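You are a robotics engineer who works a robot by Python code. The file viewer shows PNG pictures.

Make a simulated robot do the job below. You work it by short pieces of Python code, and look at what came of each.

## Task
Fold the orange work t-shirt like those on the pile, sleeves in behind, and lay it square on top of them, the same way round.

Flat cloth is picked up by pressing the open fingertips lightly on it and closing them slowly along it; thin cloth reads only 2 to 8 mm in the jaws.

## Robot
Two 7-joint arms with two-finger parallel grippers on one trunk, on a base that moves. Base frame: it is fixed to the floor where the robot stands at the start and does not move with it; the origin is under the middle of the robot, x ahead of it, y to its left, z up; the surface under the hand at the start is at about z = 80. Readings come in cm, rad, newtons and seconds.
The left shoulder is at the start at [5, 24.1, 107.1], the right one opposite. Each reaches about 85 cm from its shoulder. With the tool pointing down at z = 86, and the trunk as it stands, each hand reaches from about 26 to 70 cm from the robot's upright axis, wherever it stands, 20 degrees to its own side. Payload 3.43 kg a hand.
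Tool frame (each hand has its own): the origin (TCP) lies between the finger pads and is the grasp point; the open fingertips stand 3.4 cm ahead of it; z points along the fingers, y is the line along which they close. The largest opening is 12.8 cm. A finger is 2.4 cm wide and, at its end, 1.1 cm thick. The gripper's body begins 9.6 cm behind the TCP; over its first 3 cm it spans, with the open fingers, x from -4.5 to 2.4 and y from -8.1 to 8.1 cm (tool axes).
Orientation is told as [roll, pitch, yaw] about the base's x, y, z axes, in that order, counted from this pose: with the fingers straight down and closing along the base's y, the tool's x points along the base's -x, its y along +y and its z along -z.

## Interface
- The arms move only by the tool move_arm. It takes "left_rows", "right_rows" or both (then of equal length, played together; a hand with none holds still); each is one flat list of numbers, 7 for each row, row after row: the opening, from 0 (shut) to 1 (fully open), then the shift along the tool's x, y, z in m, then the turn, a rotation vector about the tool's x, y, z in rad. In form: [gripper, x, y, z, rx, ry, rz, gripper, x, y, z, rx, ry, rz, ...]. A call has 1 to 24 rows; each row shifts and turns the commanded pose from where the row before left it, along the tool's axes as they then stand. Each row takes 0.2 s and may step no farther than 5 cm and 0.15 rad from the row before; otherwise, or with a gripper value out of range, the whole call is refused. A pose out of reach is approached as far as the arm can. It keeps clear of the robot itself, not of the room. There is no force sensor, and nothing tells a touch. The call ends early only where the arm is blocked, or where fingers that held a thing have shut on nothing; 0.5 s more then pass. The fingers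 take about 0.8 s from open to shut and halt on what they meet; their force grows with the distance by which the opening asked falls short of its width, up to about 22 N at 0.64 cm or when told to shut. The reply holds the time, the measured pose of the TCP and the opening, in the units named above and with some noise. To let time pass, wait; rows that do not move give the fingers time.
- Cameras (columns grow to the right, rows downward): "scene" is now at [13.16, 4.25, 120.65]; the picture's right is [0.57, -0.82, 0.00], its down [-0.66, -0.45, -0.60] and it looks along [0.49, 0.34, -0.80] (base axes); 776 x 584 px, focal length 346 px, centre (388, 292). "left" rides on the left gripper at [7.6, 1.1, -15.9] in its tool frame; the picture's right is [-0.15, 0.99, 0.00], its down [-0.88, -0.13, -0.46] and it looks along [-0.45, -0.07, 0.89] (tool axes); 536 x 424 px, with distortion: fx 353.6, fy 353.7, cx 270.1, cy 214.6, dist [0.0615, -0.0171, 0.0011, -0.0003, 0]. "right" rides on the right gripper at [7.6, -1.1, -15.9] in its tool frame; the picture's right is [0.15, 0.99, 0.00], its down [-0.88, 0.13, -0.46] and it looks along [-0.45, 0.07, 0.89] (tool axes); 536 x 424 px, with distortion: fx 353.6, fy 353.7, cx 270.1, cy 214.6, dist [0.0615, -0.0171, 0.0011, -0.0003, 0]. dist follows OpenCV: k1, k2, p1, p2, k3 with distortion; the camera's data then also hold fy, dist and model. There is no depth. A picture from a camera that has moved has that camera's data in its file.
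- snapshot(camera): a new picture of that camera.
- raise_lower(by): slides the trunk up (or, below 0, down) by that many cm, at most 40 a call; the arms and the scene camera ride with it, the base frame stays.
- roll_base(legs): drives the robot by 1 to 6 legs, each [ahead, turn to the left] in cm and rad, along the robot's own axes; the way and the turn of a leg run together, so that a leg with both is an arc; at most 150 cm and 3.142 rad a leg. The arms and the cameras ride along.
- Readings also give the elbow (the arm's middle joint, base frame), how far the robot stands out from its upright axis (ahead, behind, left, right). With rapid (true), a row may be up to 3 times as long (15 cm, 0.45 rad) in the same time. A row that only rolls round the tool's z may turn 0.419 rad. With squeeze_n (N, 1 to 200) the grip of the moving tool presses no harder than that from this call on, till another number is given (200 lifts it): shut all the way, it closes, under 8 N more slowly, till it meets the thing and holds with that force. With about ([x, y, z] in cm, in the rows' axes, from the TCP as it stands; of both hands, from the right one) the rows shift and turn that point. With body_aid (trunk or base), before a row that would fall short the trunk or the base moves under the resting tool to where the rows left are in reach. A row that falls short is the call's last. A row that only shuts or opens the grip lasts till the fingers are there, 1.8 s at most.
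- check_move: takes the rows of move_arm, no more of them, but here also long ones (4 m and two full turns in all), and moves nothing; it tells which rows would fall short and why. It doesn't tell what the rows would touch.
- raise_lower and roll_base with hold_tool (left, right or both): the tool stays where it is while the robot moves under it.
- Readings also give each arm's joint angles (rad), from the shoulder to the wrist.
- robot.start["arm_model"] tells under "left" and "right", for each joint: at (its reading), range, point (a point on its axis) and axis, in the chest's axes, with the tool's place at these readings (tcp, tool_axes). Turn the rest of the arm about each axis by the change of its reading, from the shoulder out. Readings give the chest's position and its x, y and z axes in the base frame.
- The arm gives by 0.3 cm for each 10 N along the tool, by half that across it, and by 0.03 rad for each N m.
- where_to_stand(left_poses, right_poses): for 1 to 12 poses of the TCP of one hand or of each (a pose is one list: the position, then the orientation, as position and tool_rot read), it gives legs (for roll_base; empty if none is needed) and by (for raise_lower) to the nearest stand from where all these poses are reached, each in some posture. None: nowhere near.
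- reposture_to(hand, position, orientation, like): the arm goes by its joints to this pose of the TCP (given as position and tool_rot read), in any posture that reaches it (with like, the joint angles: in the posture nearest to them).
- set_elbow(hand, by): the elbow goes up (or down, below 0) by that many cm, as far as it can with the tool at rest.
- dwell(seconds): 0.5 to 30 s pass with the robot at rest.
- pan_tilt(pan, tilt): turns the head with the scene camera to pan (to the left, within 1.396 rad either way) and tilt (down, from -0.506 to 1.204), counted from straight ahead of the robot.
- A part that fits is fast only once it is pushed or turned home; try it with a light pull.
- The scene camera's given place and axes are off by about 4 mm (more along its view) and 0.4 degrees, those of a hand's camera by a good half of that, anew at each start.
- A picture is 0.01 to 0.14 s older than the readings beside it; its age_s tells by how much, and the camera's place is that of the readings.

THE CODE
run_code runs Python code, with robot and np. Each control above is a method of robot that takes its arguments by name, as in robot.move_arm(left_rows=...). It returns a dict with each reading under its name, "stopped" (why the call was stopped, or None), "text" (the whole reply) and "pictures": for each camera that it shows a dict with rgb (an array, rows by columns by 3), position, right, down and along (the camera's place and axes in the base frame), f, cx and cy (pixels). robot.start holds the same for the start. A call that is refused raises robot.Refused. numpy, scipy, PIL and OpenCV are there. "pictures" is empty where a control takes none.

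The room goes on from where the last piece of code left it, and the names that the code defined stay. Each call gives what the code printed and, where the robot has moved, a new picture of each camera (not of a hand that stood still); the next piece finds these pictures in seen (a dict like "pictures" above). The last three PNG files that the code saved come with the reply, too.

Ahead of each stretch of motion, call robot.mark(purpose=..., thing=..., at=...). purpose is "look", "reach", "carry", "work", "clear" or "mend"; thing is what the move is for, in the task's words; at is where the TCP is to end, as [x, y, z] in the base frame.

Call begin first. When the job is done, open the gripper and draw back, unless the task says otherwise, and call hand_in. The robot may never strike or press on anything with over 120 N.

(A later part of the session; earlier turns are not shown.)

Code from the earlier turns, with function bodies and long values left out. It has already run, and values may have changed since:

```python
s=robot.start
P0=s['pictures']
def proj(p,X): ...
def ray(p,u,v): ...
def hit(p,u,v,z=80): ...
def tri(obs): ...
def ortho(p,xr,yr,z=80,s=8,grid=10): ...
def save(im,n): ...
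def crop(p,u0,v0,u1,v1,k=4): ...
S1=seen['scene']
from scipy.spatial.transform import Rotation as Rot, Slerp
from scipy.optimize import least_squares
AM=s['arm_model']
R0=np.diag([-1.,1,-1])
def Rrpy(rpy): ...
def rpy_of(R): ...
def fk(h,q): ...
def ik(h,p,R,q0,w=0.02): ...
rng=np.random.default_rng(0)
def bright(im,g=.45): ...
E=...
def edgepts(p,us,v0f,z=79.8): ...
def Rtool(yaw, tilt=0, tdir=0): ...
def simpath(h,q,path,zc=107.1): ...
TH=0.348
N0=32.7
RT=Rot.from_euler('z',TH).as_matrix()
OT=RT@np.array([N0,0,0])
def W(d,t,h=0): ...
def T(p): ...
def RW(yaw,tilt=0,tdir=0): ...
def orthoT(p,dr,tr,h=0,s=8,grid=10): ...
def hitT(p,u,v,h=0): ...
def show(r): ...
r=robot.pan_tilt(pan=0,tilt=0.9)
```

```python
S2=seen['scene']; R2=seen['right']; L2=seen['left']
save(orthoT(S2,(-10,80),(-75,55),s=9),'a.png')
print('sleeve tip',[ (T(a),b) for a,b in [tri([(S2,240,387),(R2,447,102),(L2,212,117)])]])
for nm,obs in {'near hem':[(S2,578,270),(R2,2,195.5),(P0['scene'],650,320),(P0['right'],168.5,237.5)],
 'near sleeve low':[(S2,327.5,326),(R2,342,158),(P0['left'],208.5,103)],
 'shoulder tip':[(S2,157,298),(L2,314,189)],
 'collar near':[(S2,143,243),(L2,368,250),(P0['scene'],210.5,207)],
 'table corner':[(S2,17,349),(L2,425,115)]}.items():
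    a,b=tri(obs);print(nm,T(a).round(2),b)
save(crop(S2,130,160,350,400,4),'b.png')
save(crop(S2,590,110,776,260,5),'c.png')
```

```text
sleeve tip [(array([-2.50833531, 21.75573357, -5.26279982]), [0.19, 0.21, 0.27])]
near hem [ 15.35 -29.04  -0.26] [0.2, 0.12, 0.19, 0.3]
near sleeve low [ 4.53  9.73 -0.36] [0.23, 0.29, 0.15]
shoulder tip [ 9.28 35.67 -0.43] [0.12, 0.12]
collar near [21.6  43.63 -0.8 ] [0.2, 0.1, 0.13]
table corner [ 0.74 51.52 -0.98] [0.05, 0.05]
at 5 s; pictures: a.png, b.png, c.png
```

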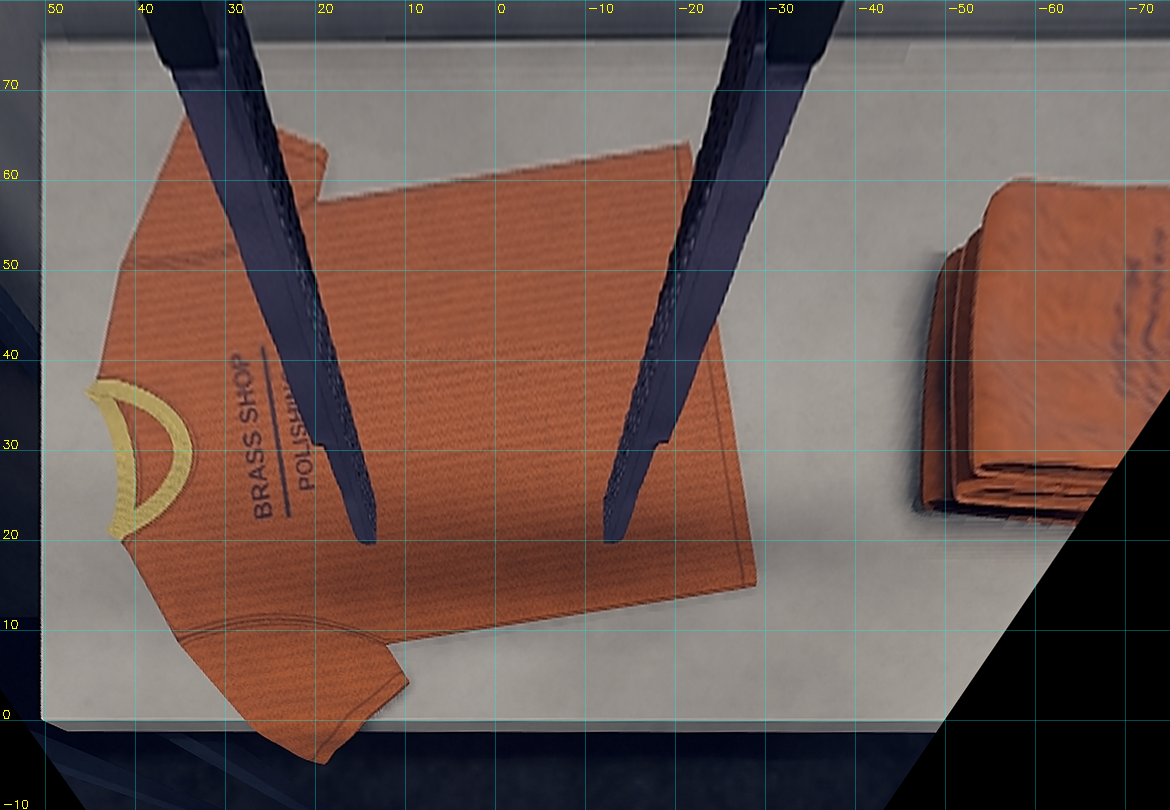

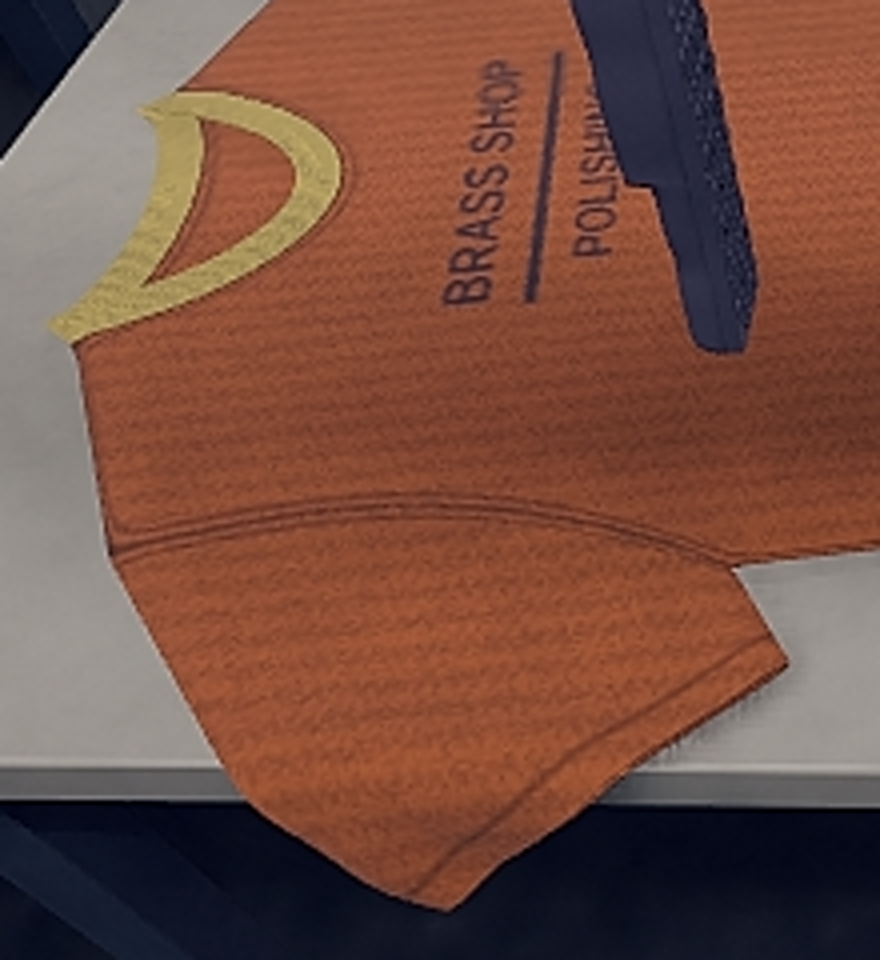

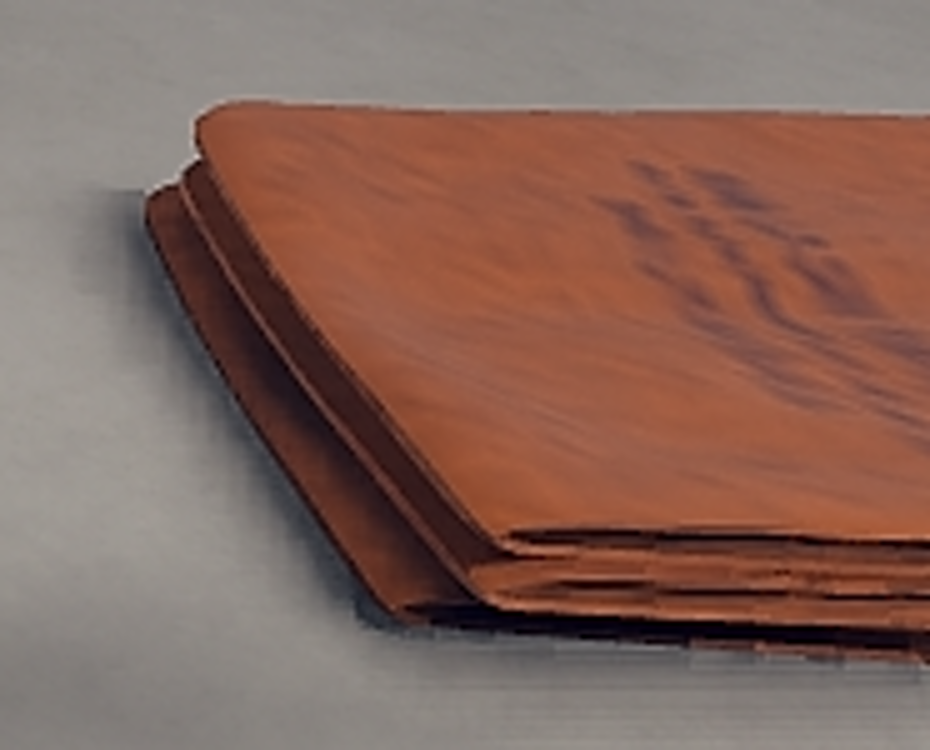

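```python
from scipy.interpolate import PchipInterpolator
LAST={'r':r}
CMD={}
def meas(h):
    r=LAST['r']; return np.array(r[h+'_position'],float),Rrpy(r[h+'_tool_rot'])
def cur(h):
    if h in CMD: return CMD[h]
    p,R=meas(h); return p,R,LAST['r'][h+'_finger_gap']
def K(d,t,h,R,g): return (W(d,t,h)-3.4*R[:,2],R,g)      # key pose from the fingertip's place
def sample(h,keys,ts,n,ease=True):
    ks=[cur(h)]+list(keys); ts=np.r_[0,ts]/ts[-1]
    tips=np.array([k[0]+3.4*k[1][:,2] for k in ks])
    u=np.arange(1,n+1)/n
    if ease: u=.45*u+.55*(.5-.5*np.cos(np.pi*u))
    u=np.clip(u,0,1)
    P=PchipInterpolator(ts,tips)(u) if len(ks)>2 else tips[0]+np.outer(u,tips[1]-tips[0])
    Rs=Slerp(ts,Rot.from_matrix([k[1] for k in ks]))(u).as_matrix()
    G=np.interp(u,ts,[k[2] for k in ks])
    return [(P[i]-3.4*Rs[i][:,2],Rs[i],G[i]) for i in range(n)]
def rows(h,poses,start=None):
    p,R,_=start or cur(h); out=[]
    for q,Q,g in poses:
        out+=[float(np.clip(g/12.8,0,1))]+(R.T@(q-p)/100).tolist()+Rot.from_matrix(R.T@Q).as_rotvec().tolist(); p,R=q,Q
    return out
def stepmax(rw):
    a=np.array(rw).reshape(-1,7); return round(np.linalg.norm(a[:,1:4],axis=1).max()*100,2),round(np.linalg.norm(a[:,4:],axis=1).max(),3)
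def play(left=None,right=None,check=False,**kw):
    a={}
    for h,ps in(('left',left),('right',right)):
        if ps is not None: a[h+'_rows']=rows(h,ps)
    if check:
        print({k:stepmax(v) for k,v in a.items()}); c=robot.check_move(**a); print(c['text']); return c
    r=robot.move_arm(**a,**kw); LAST['r']=r
    for h,ps in(('left',left),('right',right)):
        if ps is not None:
            p,R=meas(h); e=p-ps[-1][0]
            if r['stopped'] or np.linalg.norm(e)>.8:
                print('OFF',h,e.round(2),r['text'][:600]); CMD[h]=(p,R,ps[-1][2])
            else: CMD[h]=ps[-1]
    return r
def other(r):
    LAST['r']=r
    for h in list(CMD): p,R=meas(h); CMD[h]=(p,R,CMD[h][2])
    return r
U=np.array([-0.1556,0.9878]);V=np.array([0.9878,0.1556]);HC=np.array([39.6,-25.2])
gL=HC+64.3*U-14.1*V; gR=HC+2.0*U-14.1*V; print(gL,gR)
Rg=RW(-np.pi/2+.156)
p,R,_=K(*gL,11,Rg,5)
robot.mark(purpose="reach", thing="orange t-shirt, shoulder and hem at the near fold line", at=K(*gL,0,Rg,5)[0].round(1).tolist())
try:
    r=other(robot.reposture_to(hand='left',position=p.tolist(),orientation=rpy_of(R).tolist(),like=[1.72,0.95,-1.5,1.55,-1.58,1.62,2.3])); show(r)
except robot.Refused as e: print('refused',e)
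```

```text
[15.66694 36.12158] [ 25.36082 -25.41836]
t 10.2 stopped None
left tip [15.6  36.18 11.03] gap 12.8 q [1.911, 0.883, -1.751, 1.361, -1.381, 1.698, 2.189] elb [-12.  48.  34.]
right tip [ 0.63  1.1  19.97] gap 12.8 q [2.08, 0.222, -1.522, 1.616, -1.063, 1.698, -1.7] elb [ -5. -28.  42.]
base [-36.9   0.7] 0.012 chest z 107.08 out [61.0, 28.0, 53.0, 34.0]
at 10 s; pictures: scene, left
```

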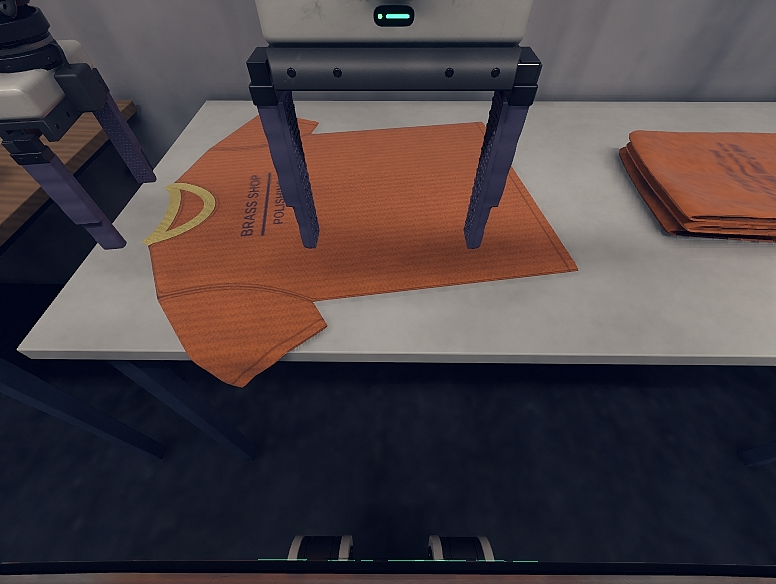

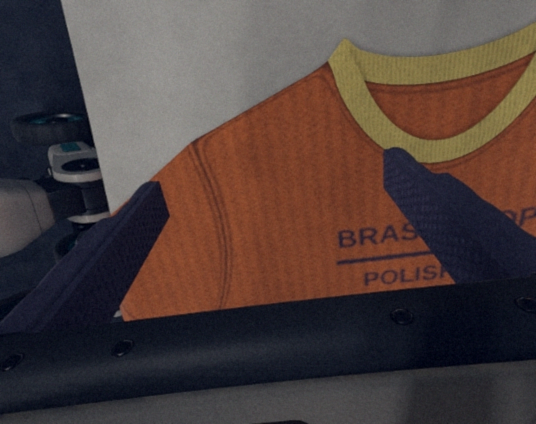

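```python
L3=seen['left']
for nm,obs in {'collar tip':[(L3,345,39),(S2,143,243),(L2,368,250)],'shoulder tip':[(L3,193,141),(S2,157,298),(L2,314,189)],'bar end':[(L3,337,262),(S2,262,235),(L2,247.5,272.5)]}.items():
    a,b=tri(obs);print(nm,T(a).round(2),b)
print(hitT(L3,193,141,-.3),hitT(L3,328,62,-.3))
save(bright(crop(L3,0,80,180,330,4),.5),'a.png')
kl=[K(*gL,6,Rg,7),K(*gL,1.0,Rg,5)]
kr=[K(17,-17,13,RW(-1.0),8),K(*gR,5,Rg,5.5),K(*gR,1.0,Rg,5)]
pl=sample('left',kl,[.6,1],17); pr=sample('right',kr,[.52,.85,1],17)
c=play(pl,pr,check=True)
```

```text
collar tip [21.45 43.47 -0.72] [0.1, 0.16, 0.2]
shoulder tip [ 9.06 35.52 -0.09] [0.09, 0.14, 0.2]
bar end [22.74 23.07  0.04] [0.12, 0.15, 0.23]
[ 8.93627648 35.40495758 -0.3       ] [20.18859799 41.7880034  -0.3       ]
{'left_rows': (np.float64(0.82), np.float64(0.0)), 'right_rows': (np.float64(3.9), np.float64(0.148))}
every row is in reach
at 10 s; pictures: scene, a.png
```

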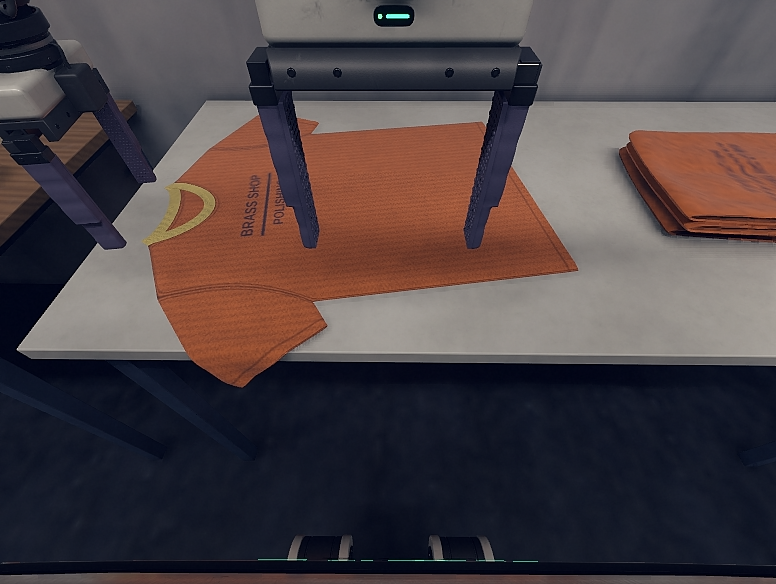

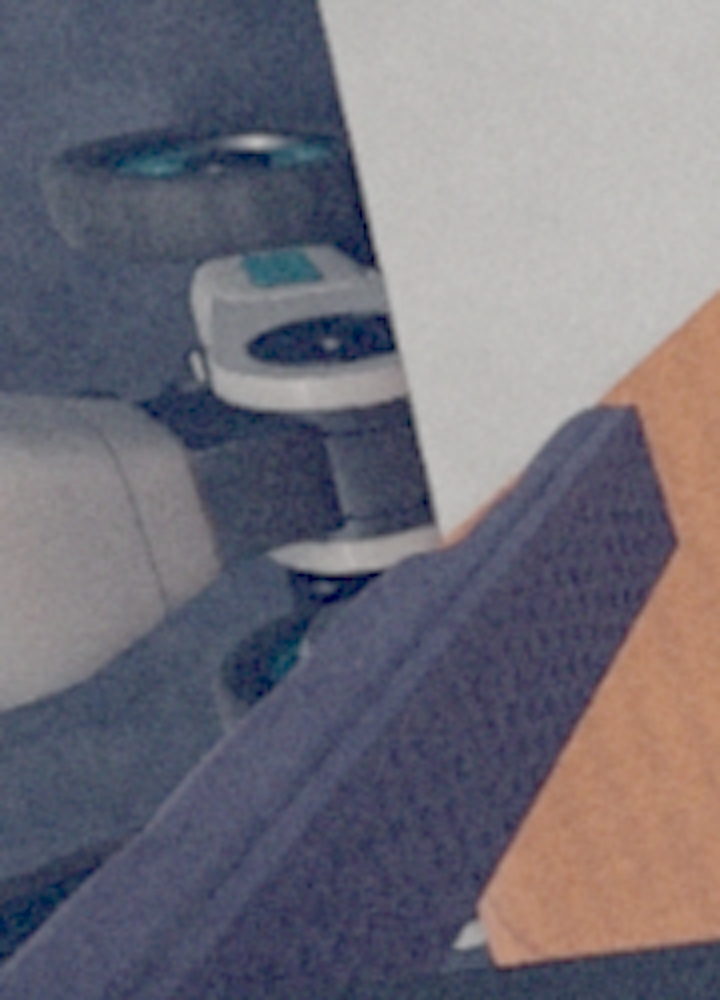

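```python
kl=[K(*gL,6,Rg,7),K(*gL,0.3,Rg,5)]
kr=[K(17,-17,13,RW(-1.0),8),K(*gR,5,Rg,5.5),K(*gR,0.3,Rg,5)]
pl=sample('left',kl,[.6,1],18); pr=sample('right',kr,[.52,.83,1],18)
r=play(pl,pr); show(r)
def rel(h,dz=0,g=None,n=1,dd=0,dt=0):
    p,R,g0=cur(h); g=g0 if g is None else g
    return [(p+(RT@np.array([dd,dt,dz]))*(i+1)/n,R,g0+(g-g0)*(i+1)/n) for i in range(n)]
def err(h): return round(meas(h)[0][2]-cur(h)[0][2],2)
print(err('left'),err('right'))
r=play(rel('left',-.5,n=2),rel('right',-.5,n=2)); show(r); print(err('left'),err('right'))
```

```text
t 14.4 stopped None
left tip [15.69 36.06  0.32] gap 4.99 q [1.74, 0.909, -1.824, 1.421, -1.45, 1.471, 2.217] elb [-12.  48.  30.]
right tip [ 25.36 -25.37   0.34] gap 4.91 q [1.689, 0.459, -1.85, 0.878, -1.339, 1.468, -1.325] elb [ -3. -35.  30.]
base [-36.9   0.7] 0.012 chest z 107.11 out [69.0, 28.0, 54.0, 43.0]
0.02 0.04
t 15.1 stopped None
left tip [15.69 36.05  0.22] gap 4.99 q [1.737, 0.909, -1.824, 1.421, -1.452, 1.464, 2.217] elb [-12.  48.  30.]
right tip [ 25.36 -25.37   0.27] gap 4.93 q [1.686, 0.459, -1.85, 0.876, -1.342, 1.464, -1.325] elb [ -3. -35.  30.]
base [-36.9   0.7] 0.012 chest z 107.14 out [69.0, 28.0, 54.0, 43.0]
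0.42 0.47
at 15 s; pictures: scene, right, left
```

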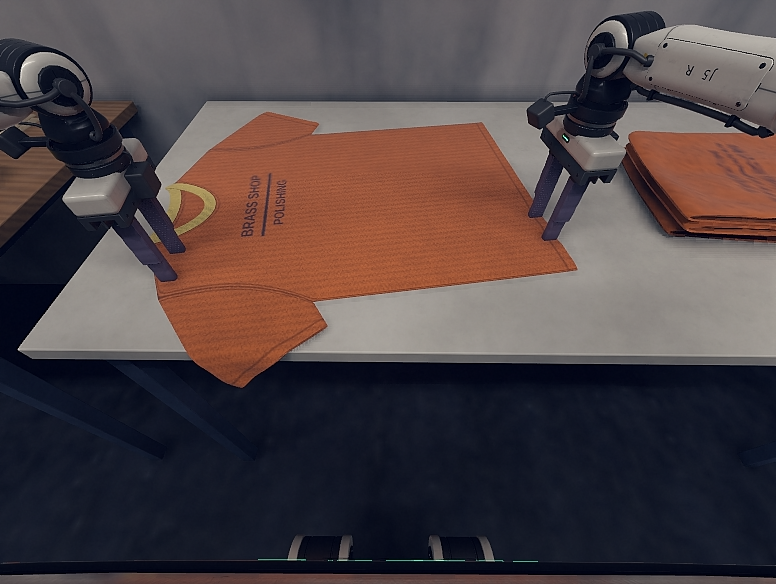

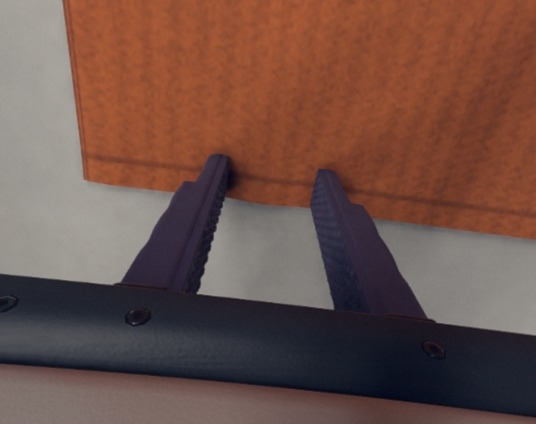

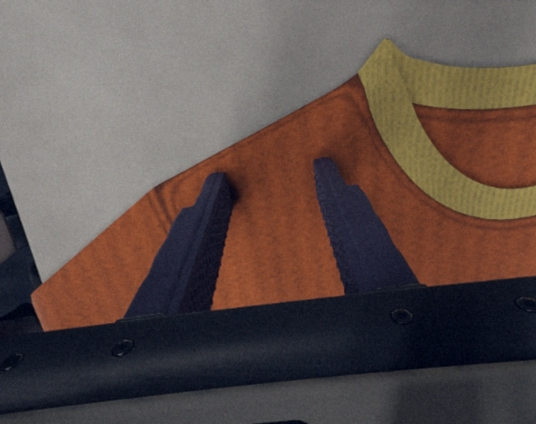

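```python
def closing(h,dz=0,n=9):
    p,R,g0=cur(h); p=p+[0,0,dz]
    return [(p,R,g0*(1-(i+1)/n)) for i in range(n)]+[(p,R,0)]*2
r=play(closing('left',.18),closing('right',.22)); show(r); print(err('left'),err('right'))
save(np.hstack([crop(r['pictures']['left'],170,90,370,290,3),crop(r['pictures']['right'],170,90,370,290,3)]),'a.png')
```

```text
t 19.2 stopped None
left tip [15.73 36.02  0.25] gap 0.38 q [1.738, 0.911, -1.819, 1.419, -1.449, 1.468, 2.213] elb [-12.  48.  30.]
right tip [ 25.37 -25.33   0.29] gap 0.37 q [1.709, 0.454, -1.894, 0.878, -1.306, 1.45, -1.335] elb [ -3. -35.  30.]
base [-36.9   0.7] 0.012 chest z 107.0 out [69.0, 28.0, 54.0, 43.0]
0.27 0.27
Traceback (most recent call last):
  File "code11", line 5, in <module>
    save(np.hstack([crop(r['pictures']['left'],170,90,370,290,3),crop(r['pictures']['right'],170,90,370,290,3)]),'a.png')
                         ~~~~~~~~~~~~~^^^^^^^^
KeyError: 'left'
at 19 s; pictures: scene, right, left
```

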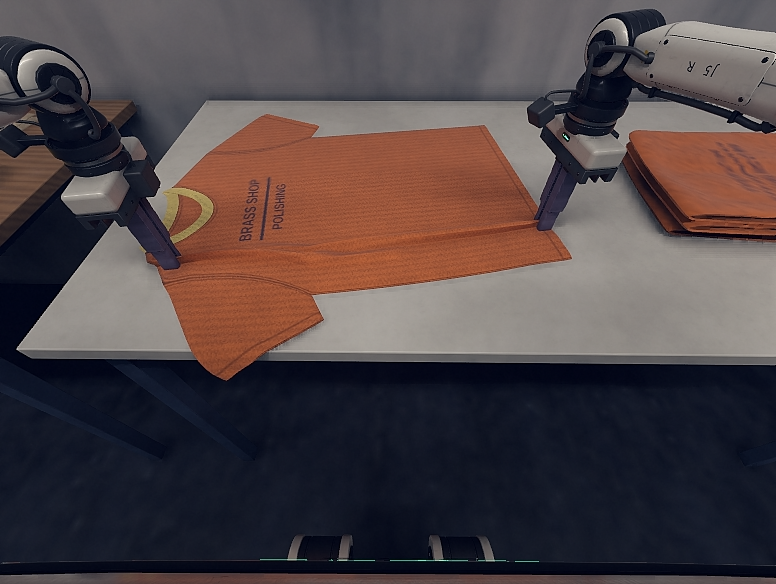

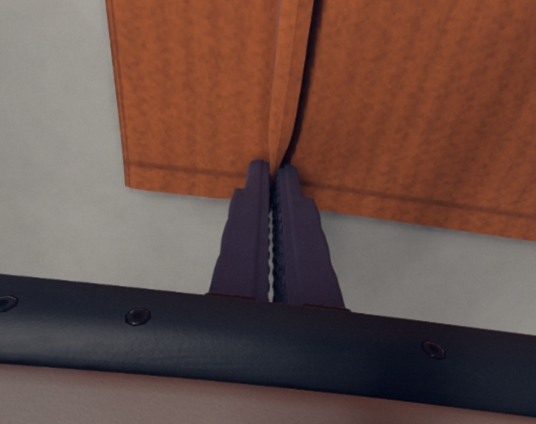

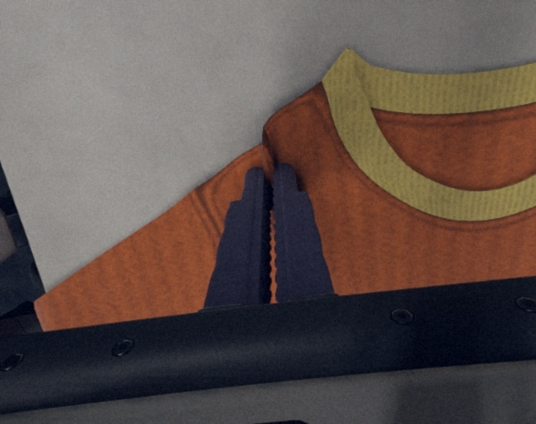

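```python
def tipT(h): p,R,_=cur(h); return T(p+3.4*R[:,2])
def pair(keys,ts,n,span,yaw0=-np.pi/2,g=0,ease=True):
    # keys: (d,t,h,angle of the line,tilt)
    keys=np.array(keys,float); ts=np.array(ts,float); ts=ts/ts[-1]
    u=np.arange(1,n+1)/n
    if ease: u=.45*u+.55*(.5-.5*np.cos(np.pi*u))
    X=PchipInterpolator(ts,keys)(np.clip(u,0,1)); L=[];Rr=[]
    for d,t,h,a,tl in X:
        e=np.array([-np.sin(a),np.cos(a)])*span/2; R=RW(yaw0+a,tl,a)
        L.append(K(d+e[0],t+e[1],h,R,g)); Rr.append(K(d-e[0],t-e[1],h,R,g))
    return L,Rr
a,b=tipT('left'),tipT('right'); SP=np.linalg.norm((a-b)[:2])-.1; c0=(a+b)/2; print(SP,c0)
keys=[(*c0,.156,0),(18.5,4.5,12,.13,.25),(13,3,28,.08,.62),(5,2,44,.03,1.0),(-3.5,1,55,0,1.3)]
pl,pr=pair(keys,[0,1,2.2,3.5,4.6],22,SP)
c=play(pl,pr,check=True)
dl,dr=pair([keys[-1],(-4,1,42,0,1.0),(-2.5,1,30,0,.6)],[0,1,2],2,SP,ease=False)
c=play(pl+dl,pr+dr,check=True)
```

```text
62.198760217664045 [ 2.05138800e+01  5.35161000e+00 -1.42108547e-14]
{'left_rows': (np.float64(3.74), np.float64(0.087)), 'right_rows': (np.float64(4.07), np.float64(0.087))}
every row is in reach
{'left_rows': (np.float64(12.07), np.float64(0.4)), 'right_rows': (np.float64(12.07), np.float64(0.4))}
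every row is in reach
at 19 s; pictures: scene
```

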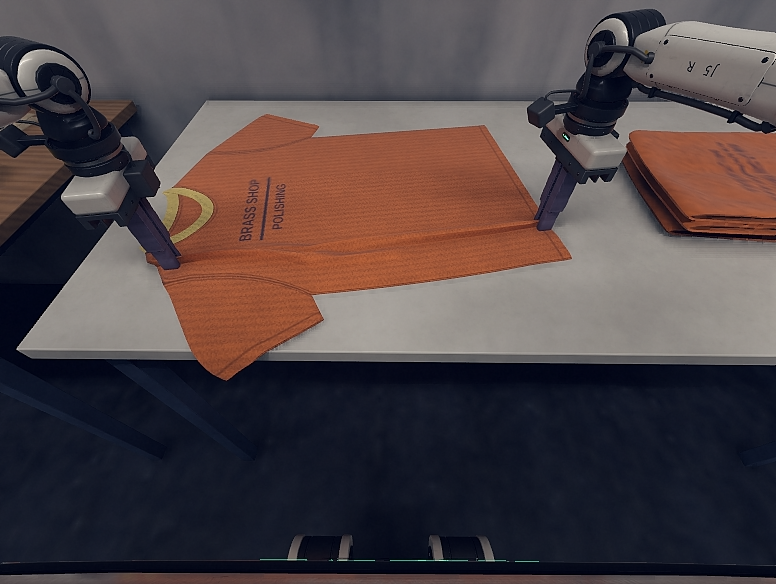

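```python
robot.mark(purpose="work", thing="orange t-shirt: lift by the fold line to turn it over and fold the first side behind", at=pl[-1][0].round(1).tolist())
r=play(pl,pr); show(r)
```

```text
t 24.1 stopped None
left tip [-3.4  32.12 55.  ] gap 0.37 q [2.765, 1.162, -1.206, 2.011, -1.489, 1.829, 2.424] elb [-28.  53.  40.]
right tip [ -3.47 -30.08  54.95] gap 0.35 q [2.784, 1.15, -1.213, 2.018, -1.48, 1.847, -0.693] elb [-27. -51.  41.]
base [-36.9   0.7] 0.012 chest z 107.08 out [34.0, 28.0, 59.0, 58.0]
at 24 s; pictures: scene, right, left
```

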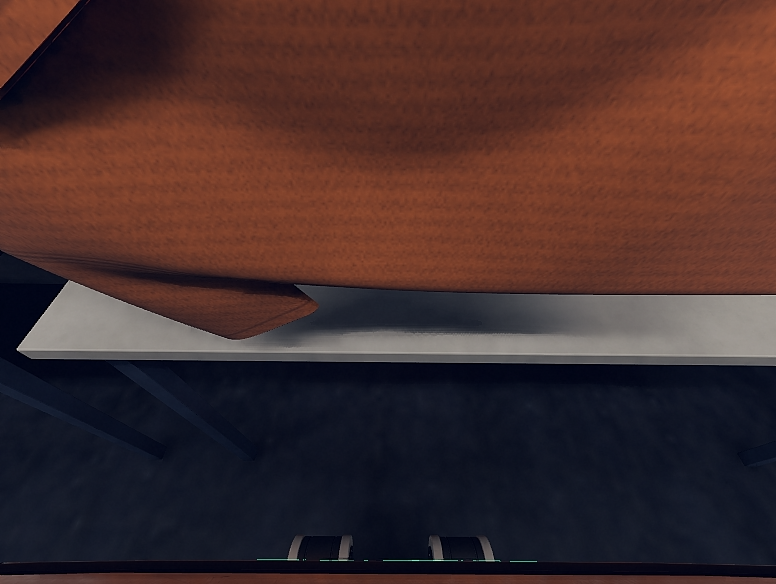

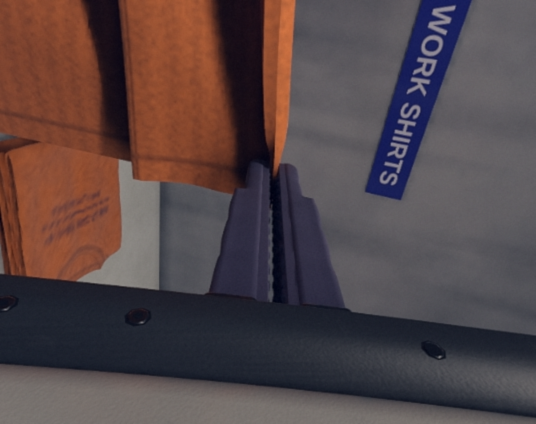

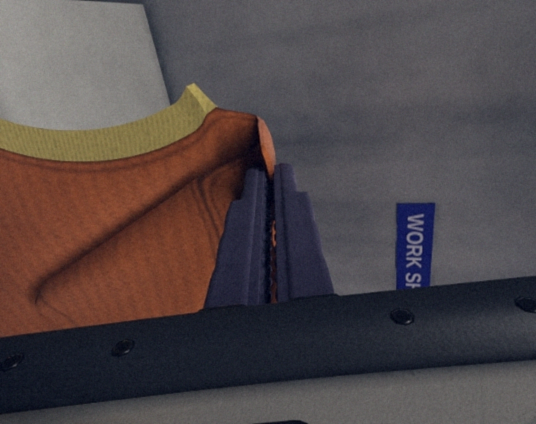

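```python
R4=seen['right']
pl,pr=pair([keys[-1],(-6.2,1,48.5,0,1.18),(-6,1,39,0,.92),(-4.5,1,31,0,.65)],[0,1,2,3],11,SP)
robot.mark(purpose="work", thing="orange t-shirt: lay it face down with the first side folded", at=W(47,32,5).round(1).tolist())
c=play(pl,pr,check=True)
if 'every row' in c['text']:
    r=play(pl,pr); show(r)
    Sa=robot.snapshot(camera='scene')['pictures']['scene']; save(Sa['rgb'],'a.png')
```

```text
{'left_rows': (np.float64(3.31), np.float64(0.1)), 'right_rows': (np.float64(3.31), np.float64(0.1))}
every row is in reach
t 27.3 stopped None
left tip [-4.4  32.01 31.03] gap 0.37 q [2.539, 1.363, -1.363, 2.297, -1.161, 1.899, 2.58] elb [-28.  55.  34.]
right tip [ -4.49 -30.09  31.  ] gap 0.35 q [2.482, 1.354, -1.281, 2.311, -1.15, 1.925, -0.529] elb [-26. -53.  34.]
base [-36.9   0.7] 0.012 chest z 107.01 out [34.0, 28.0, 60.0, 60.0]
at 27 s; pictures: scene, right, left, a.png
```

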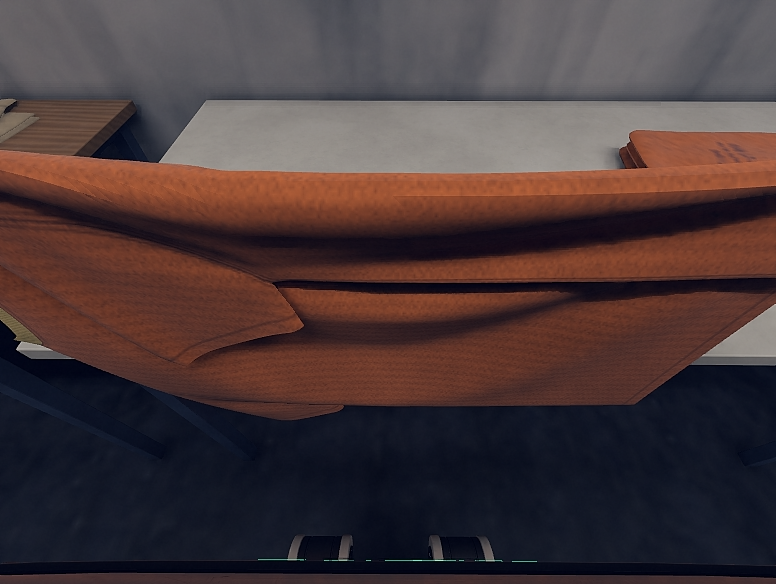

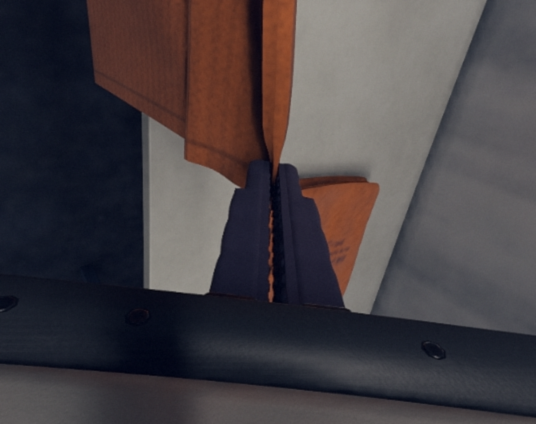

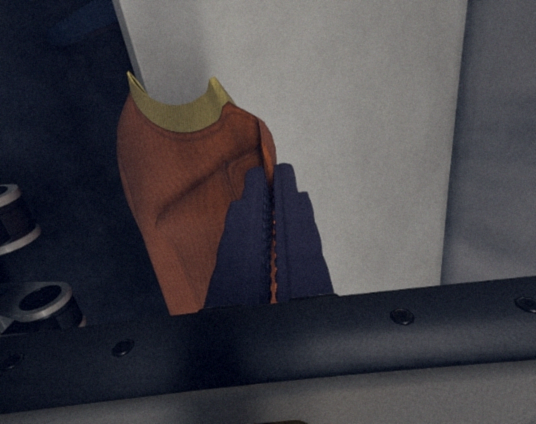

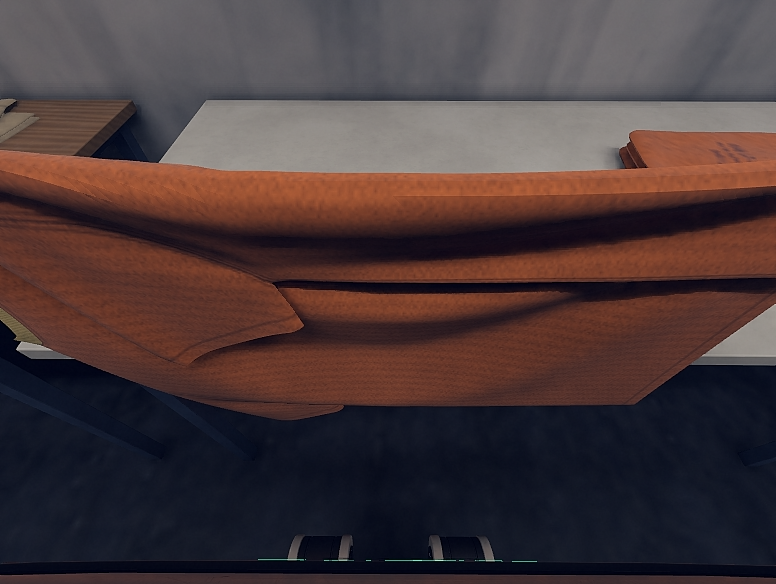

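```python
R5=seen['right']
r=other(robot.roll_base(legs=[[12,-0.01]])); show(r)
a,b=tipT('left'),tipT('right'); c0=(a+b)/2; al=np.arctan2(b[0]-a[0],a[1]-b[1]); print(c0,al)
keys=[(*c0,al,.65),(22,1,23,0,.45),(35,1,11.5,0,.33),(43,1,4.2,0,.3),(47.5,1,1.6,0,.3)]
pl,pr=pair(keys,[0,1.1,2.4,3.3,3.9],20,SP+.1)
c=play(pl,pr,check=True)
```

```text
t 29.3 stopped None
left tip [ 7.87 31.73 31.01] gap 0.37 q [2.538, 1.363, -1.363, 2.293, -1.157, 1.902, 2.578] elb [-15.  55.  34.]
right tip [  7.09 -30.36  30.98] gap 0.35 q [2.482, 1.353, -1.281, 2.307, -1.145, 1.929, -0.527] elb [-15. -53.  34.]
base [-24.6   0.7] 0.0 chest z 107.01 out [34.0, 28.0, 60.0, 60.0]
[ 7.4808561   0.68404504 30.99626761] -0.012549115009998868
{'left_rows': (np.float64(3.45), np.float64(0.035)), 'right_rows': (np.float64(3.45), np.float64(0.035))}
every row is in reach
at 29 s; pictures: scene, right, left
```

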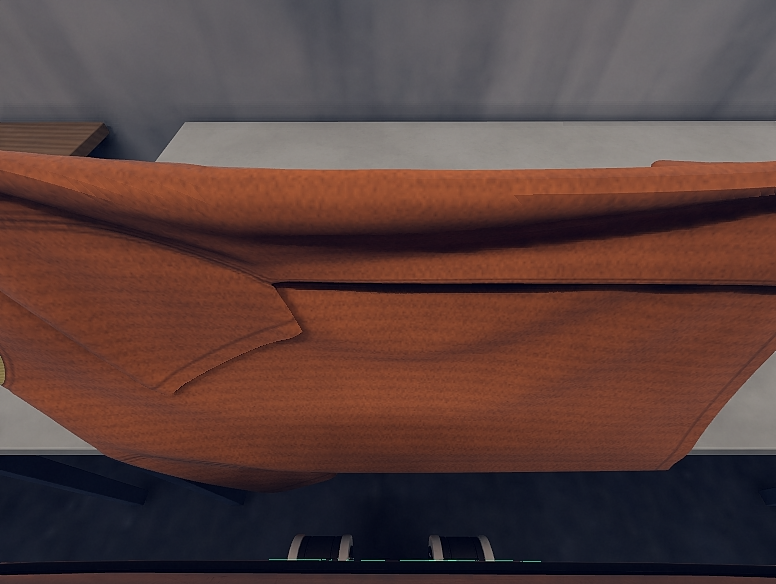

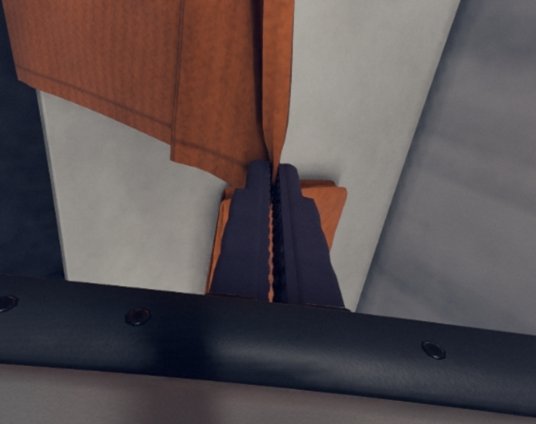

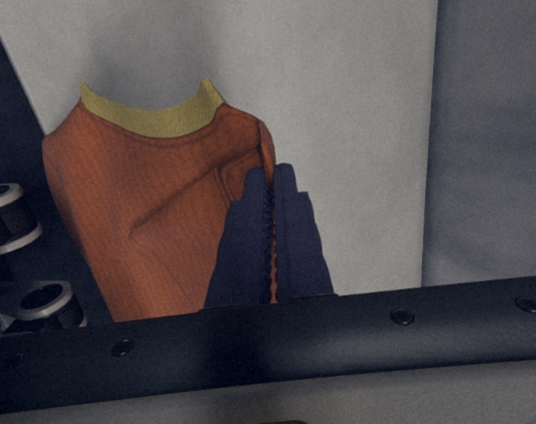

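```python
pl,pr=pair(keys,[0,1.1,2.4,3.3,3.9],20,SP+.4)
r=play(pl,pr); show(r)
S=robot.snapshot(camera='scene')['pictures']['scene']; save(orthoT(S,(-8,62),(-50,50),h=.3,s=10),'a.png')
```

```text
t 36.4 stopped None
left tip [47.43 32.31  1.56] gap 0.37 q [1.623, 0.422, -1.728, 0.599, -1.484, 1.236, 1.752] elb [ 9. 36. 28.]
right tip [ 47.54 -30.32   1.65] gap 0.35 q [1.6, 0.396, -1.651, 0.579, -1.557, 1.258, -1.382] elb [ 10. -34.  28.]
base [-24.5   0.7] 0.0 chest z 106.98 out [75.0, 28.0, 42.0, 40.0]
at 36 s; pictures: scene, right, left, a.png
```

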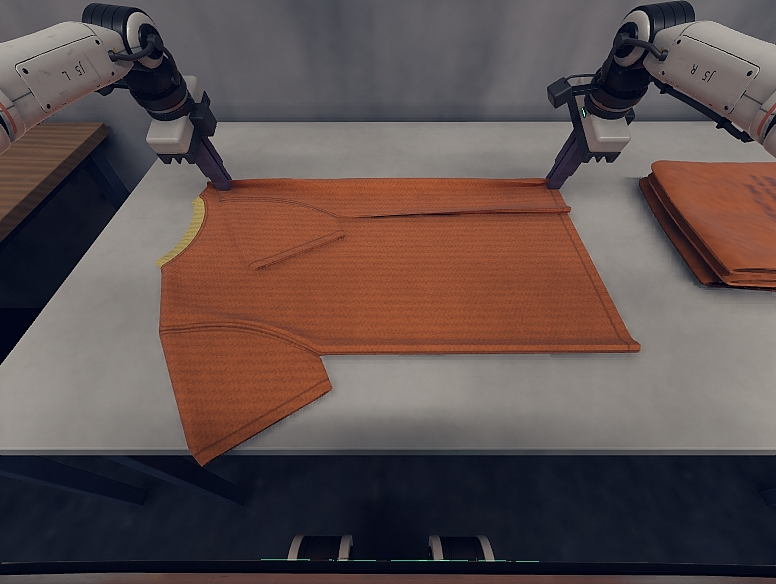

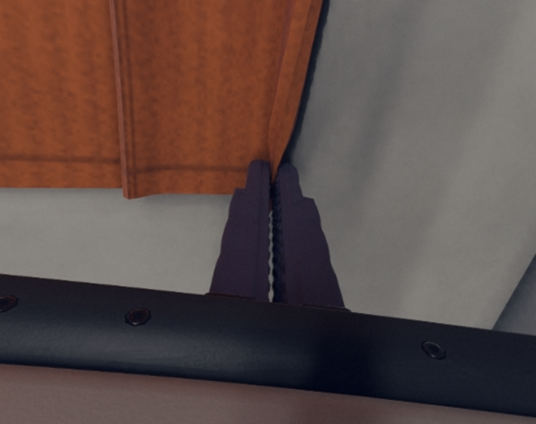

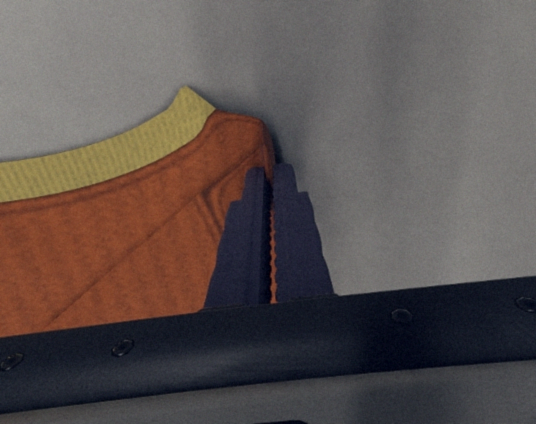

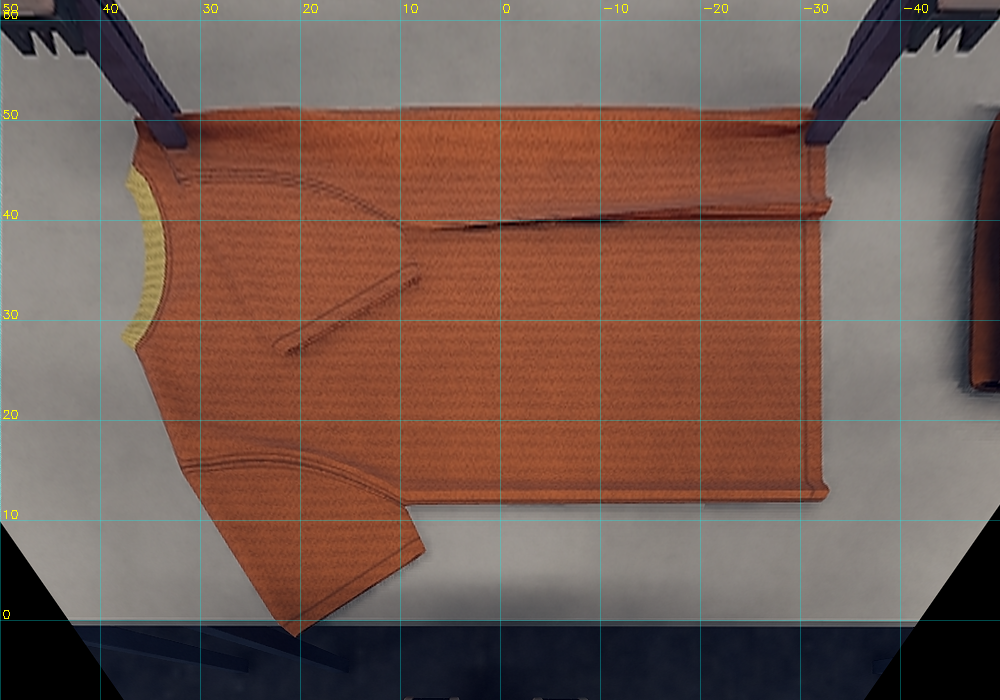

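```python
save(crop(S,540,160,660,370,5),'b.png')
robot.mark(purpose="clear", thing="orange t-shirt, first fold", at=W(46,32,13).round(1).tolist())
Rt=RW(-np.pi/2,.3,0); Rv=RW(-np.pi/2)
tl,tr=tipT('left'),tipT('right')
kl=[K(48.6,tl[1],1.7,Rt,3.2),K(48.8,tl[1],5,Rt,4.5),K(42,31,10,RW(-np.pi/2,.2,0),4.5)]
kr=[K(48.6,tr[1],1.7,Rt,3.2),K(48.8,tr[1],5,Rt,4.5),K(42,-30,10,RW(-np.pi/2,.2,0),4)]
kl+=[K(22,26,12,Rv,4.5),K(6,21,8,Rv,4.5)]
kr+=[K(27,-30,11,Rv,4),K(15.5,-30,7,Rv,4)]
ts=[1,1.6,2.3,3.4,4.6]
pl=sample('left',kl,ts,23,ease=False); pr=sample('right',kr,ts,23,ease=False)
c=play(pl,pr,check=True)
if 'every row' in c['text']:
    r=play(pl[:10],pr[:10]) if False else None
```

```text
{'left_rows': (np.float64(4.09), np.float64(0.036)), 'right_rows': (np.float64(2.84), np.float64(0.036))}
every row is in reach
at 36 s; pictures: scene, b.png
```

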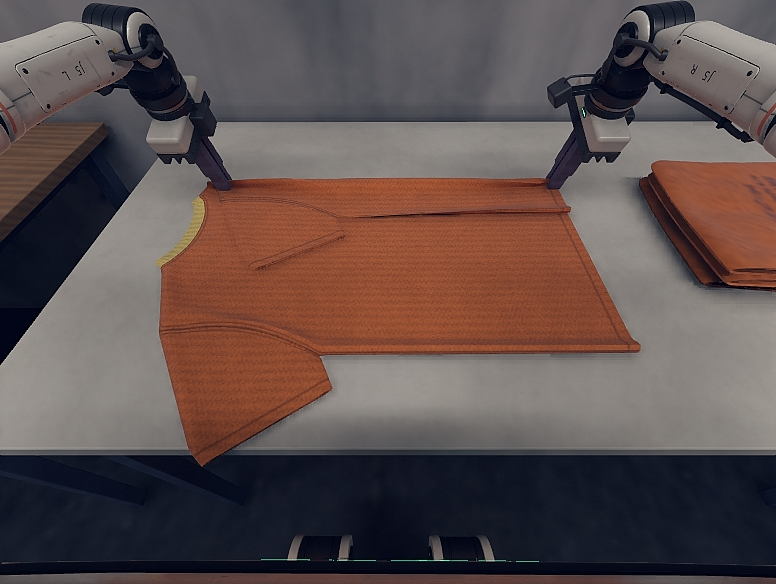

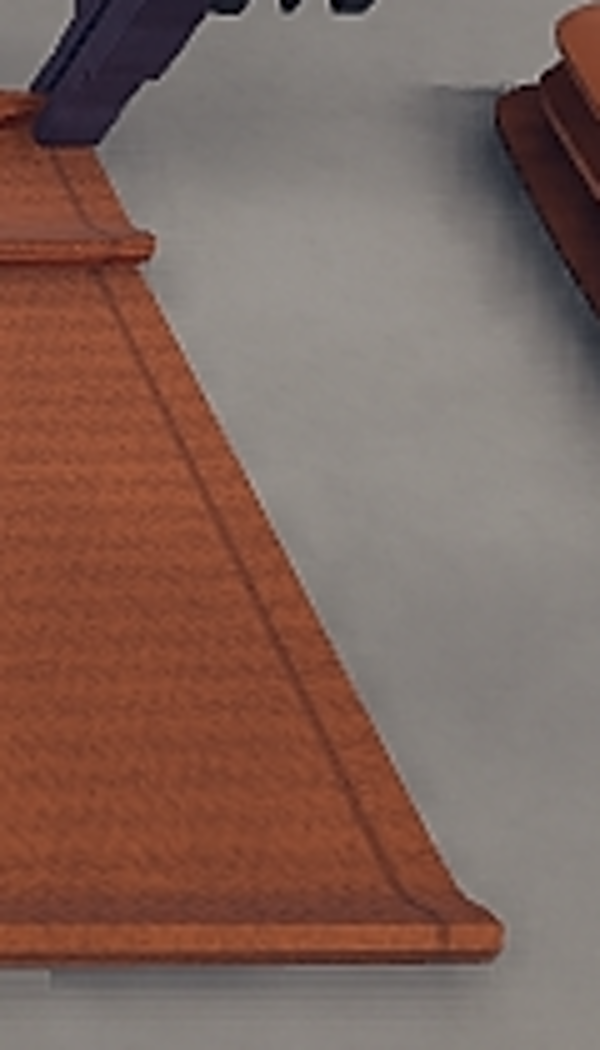

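```python
robot.mark(purpose="reach", thing="orange t-shirt, near sleeve and near hem corner (after letting go of the first fold)", at=W(4,20.5,3.7).round(1).tolist())
r=play(pl,pr); show(r)
S=robot.snapshot(camera='scene')['pictures']['scene']; save(orthoT(S,(-8,62),(-50,50),h=.3,s=10),'a.png')
```

```text
t 41.5 stopped None
left tip [ 5.86 21.03  7.92] gap 4.46 q [1.981, 1.009, -1.689, 2.367, -1.26, 1.574, 2.92] elb [-3. 50. 34.]
right tip [ 15.52 -29.97   6.96] gap 4.06 q [1.829, 1.152, -1.649, 2.0, -1.415, 1.67, -0.719] elb [ -6. -51.  31.]
base [-24.5   0.7] 0.0 chest z 107.07 out [47.0, 28.0, 55.0, 58.0]
at 42 s; pictures: scene, right, left, a.png
```

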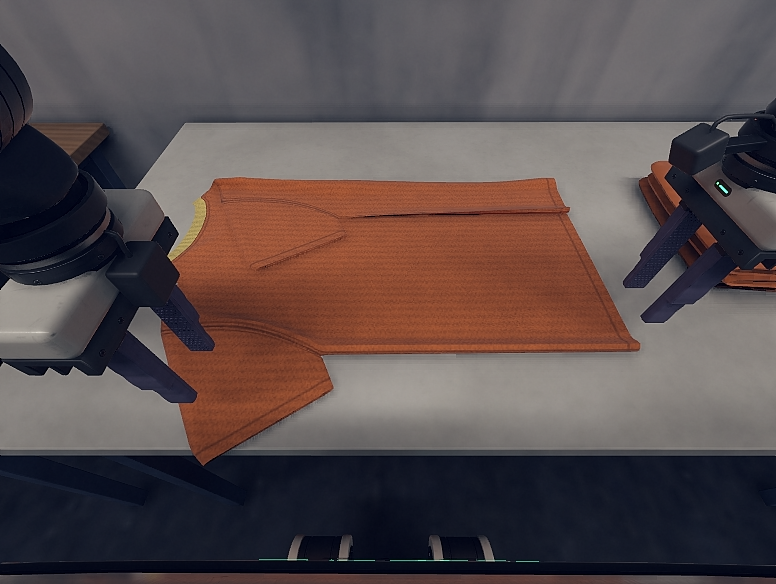

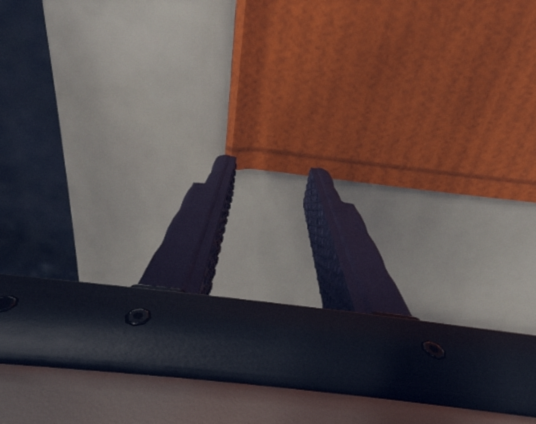

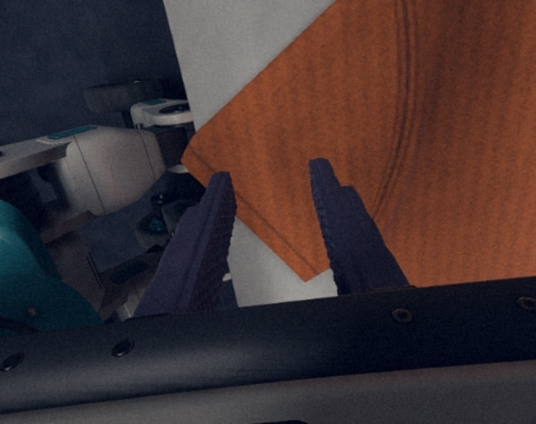

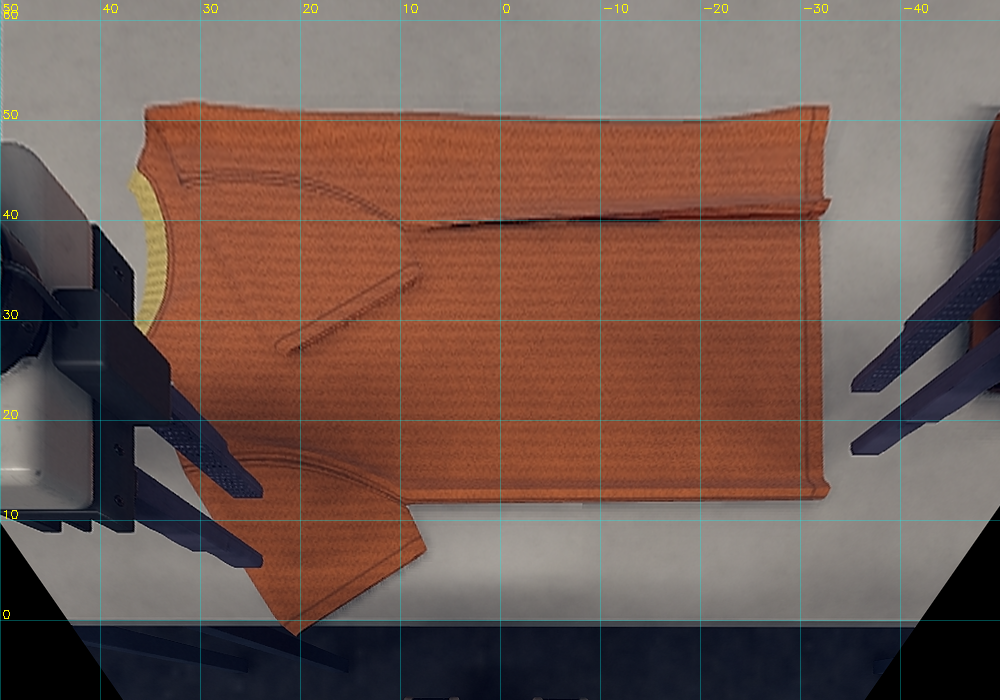

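```python
S6=S; L6=seen['left']; R6=seen['right']
save(crop(R4,0,120,140,290,6),'a.png')
save(bright(crop(L6,0,60,260,350,3),.55),'b.png')
print('hem corner',hitT(R6,226,160,1),hitT(R6,236,168,.5),hitT(R6,236,0,1),hitT(R6,530,200,.2),hitT(R6,320,177,.2))
print('sleeve',hitT(L6,181,160,0),hitT(L6,305,281,.2),hitT(L6,335,0,.2),'edge',hitT(L6,163,0,0),hitT(L6,238,305,0),hitT(R6,45,0,0),hitT(R6,78,280,0))
save(np.hstack([orthoT(S1,(15,60),(-90,-40),h=4.3,s=10,grid=5),orthoT(R4,(15,60),(-90,-40),h=4.3,s=10,grid=5)]),'c.png')
```

```text
hem corner [ 12.46298736 -31.26200639   1.        ] [ 13.23824307 -31.96452735   0.5       ] [ 12.22496443 -21.17299026   1.        ] [ 36.72575971 -31.48737494   0.2       ] [ 19.83965057 -31.87826729   0.2       ]
sleeve [-1.25321345e+00  2.07366343e+01 -1.42108547e-14] [7.2880432  7.47139292 0.2       ] [11.46182485 29.71119066  0.2       ] edge [ 4.78333589e-01  3.13097091e+01 -1.42108547e-14] [ 4.37815773e-01  5.39296465e+00 -1.42108547e-14] [ 5.09414473e-01 -2.29992229e+01 -1.42108547e-14] [ 2.25627150e-01 -4.48682437e+01 -1.42108547e-14]
at 42 s; pictures: a.png, b.png, c.png
```

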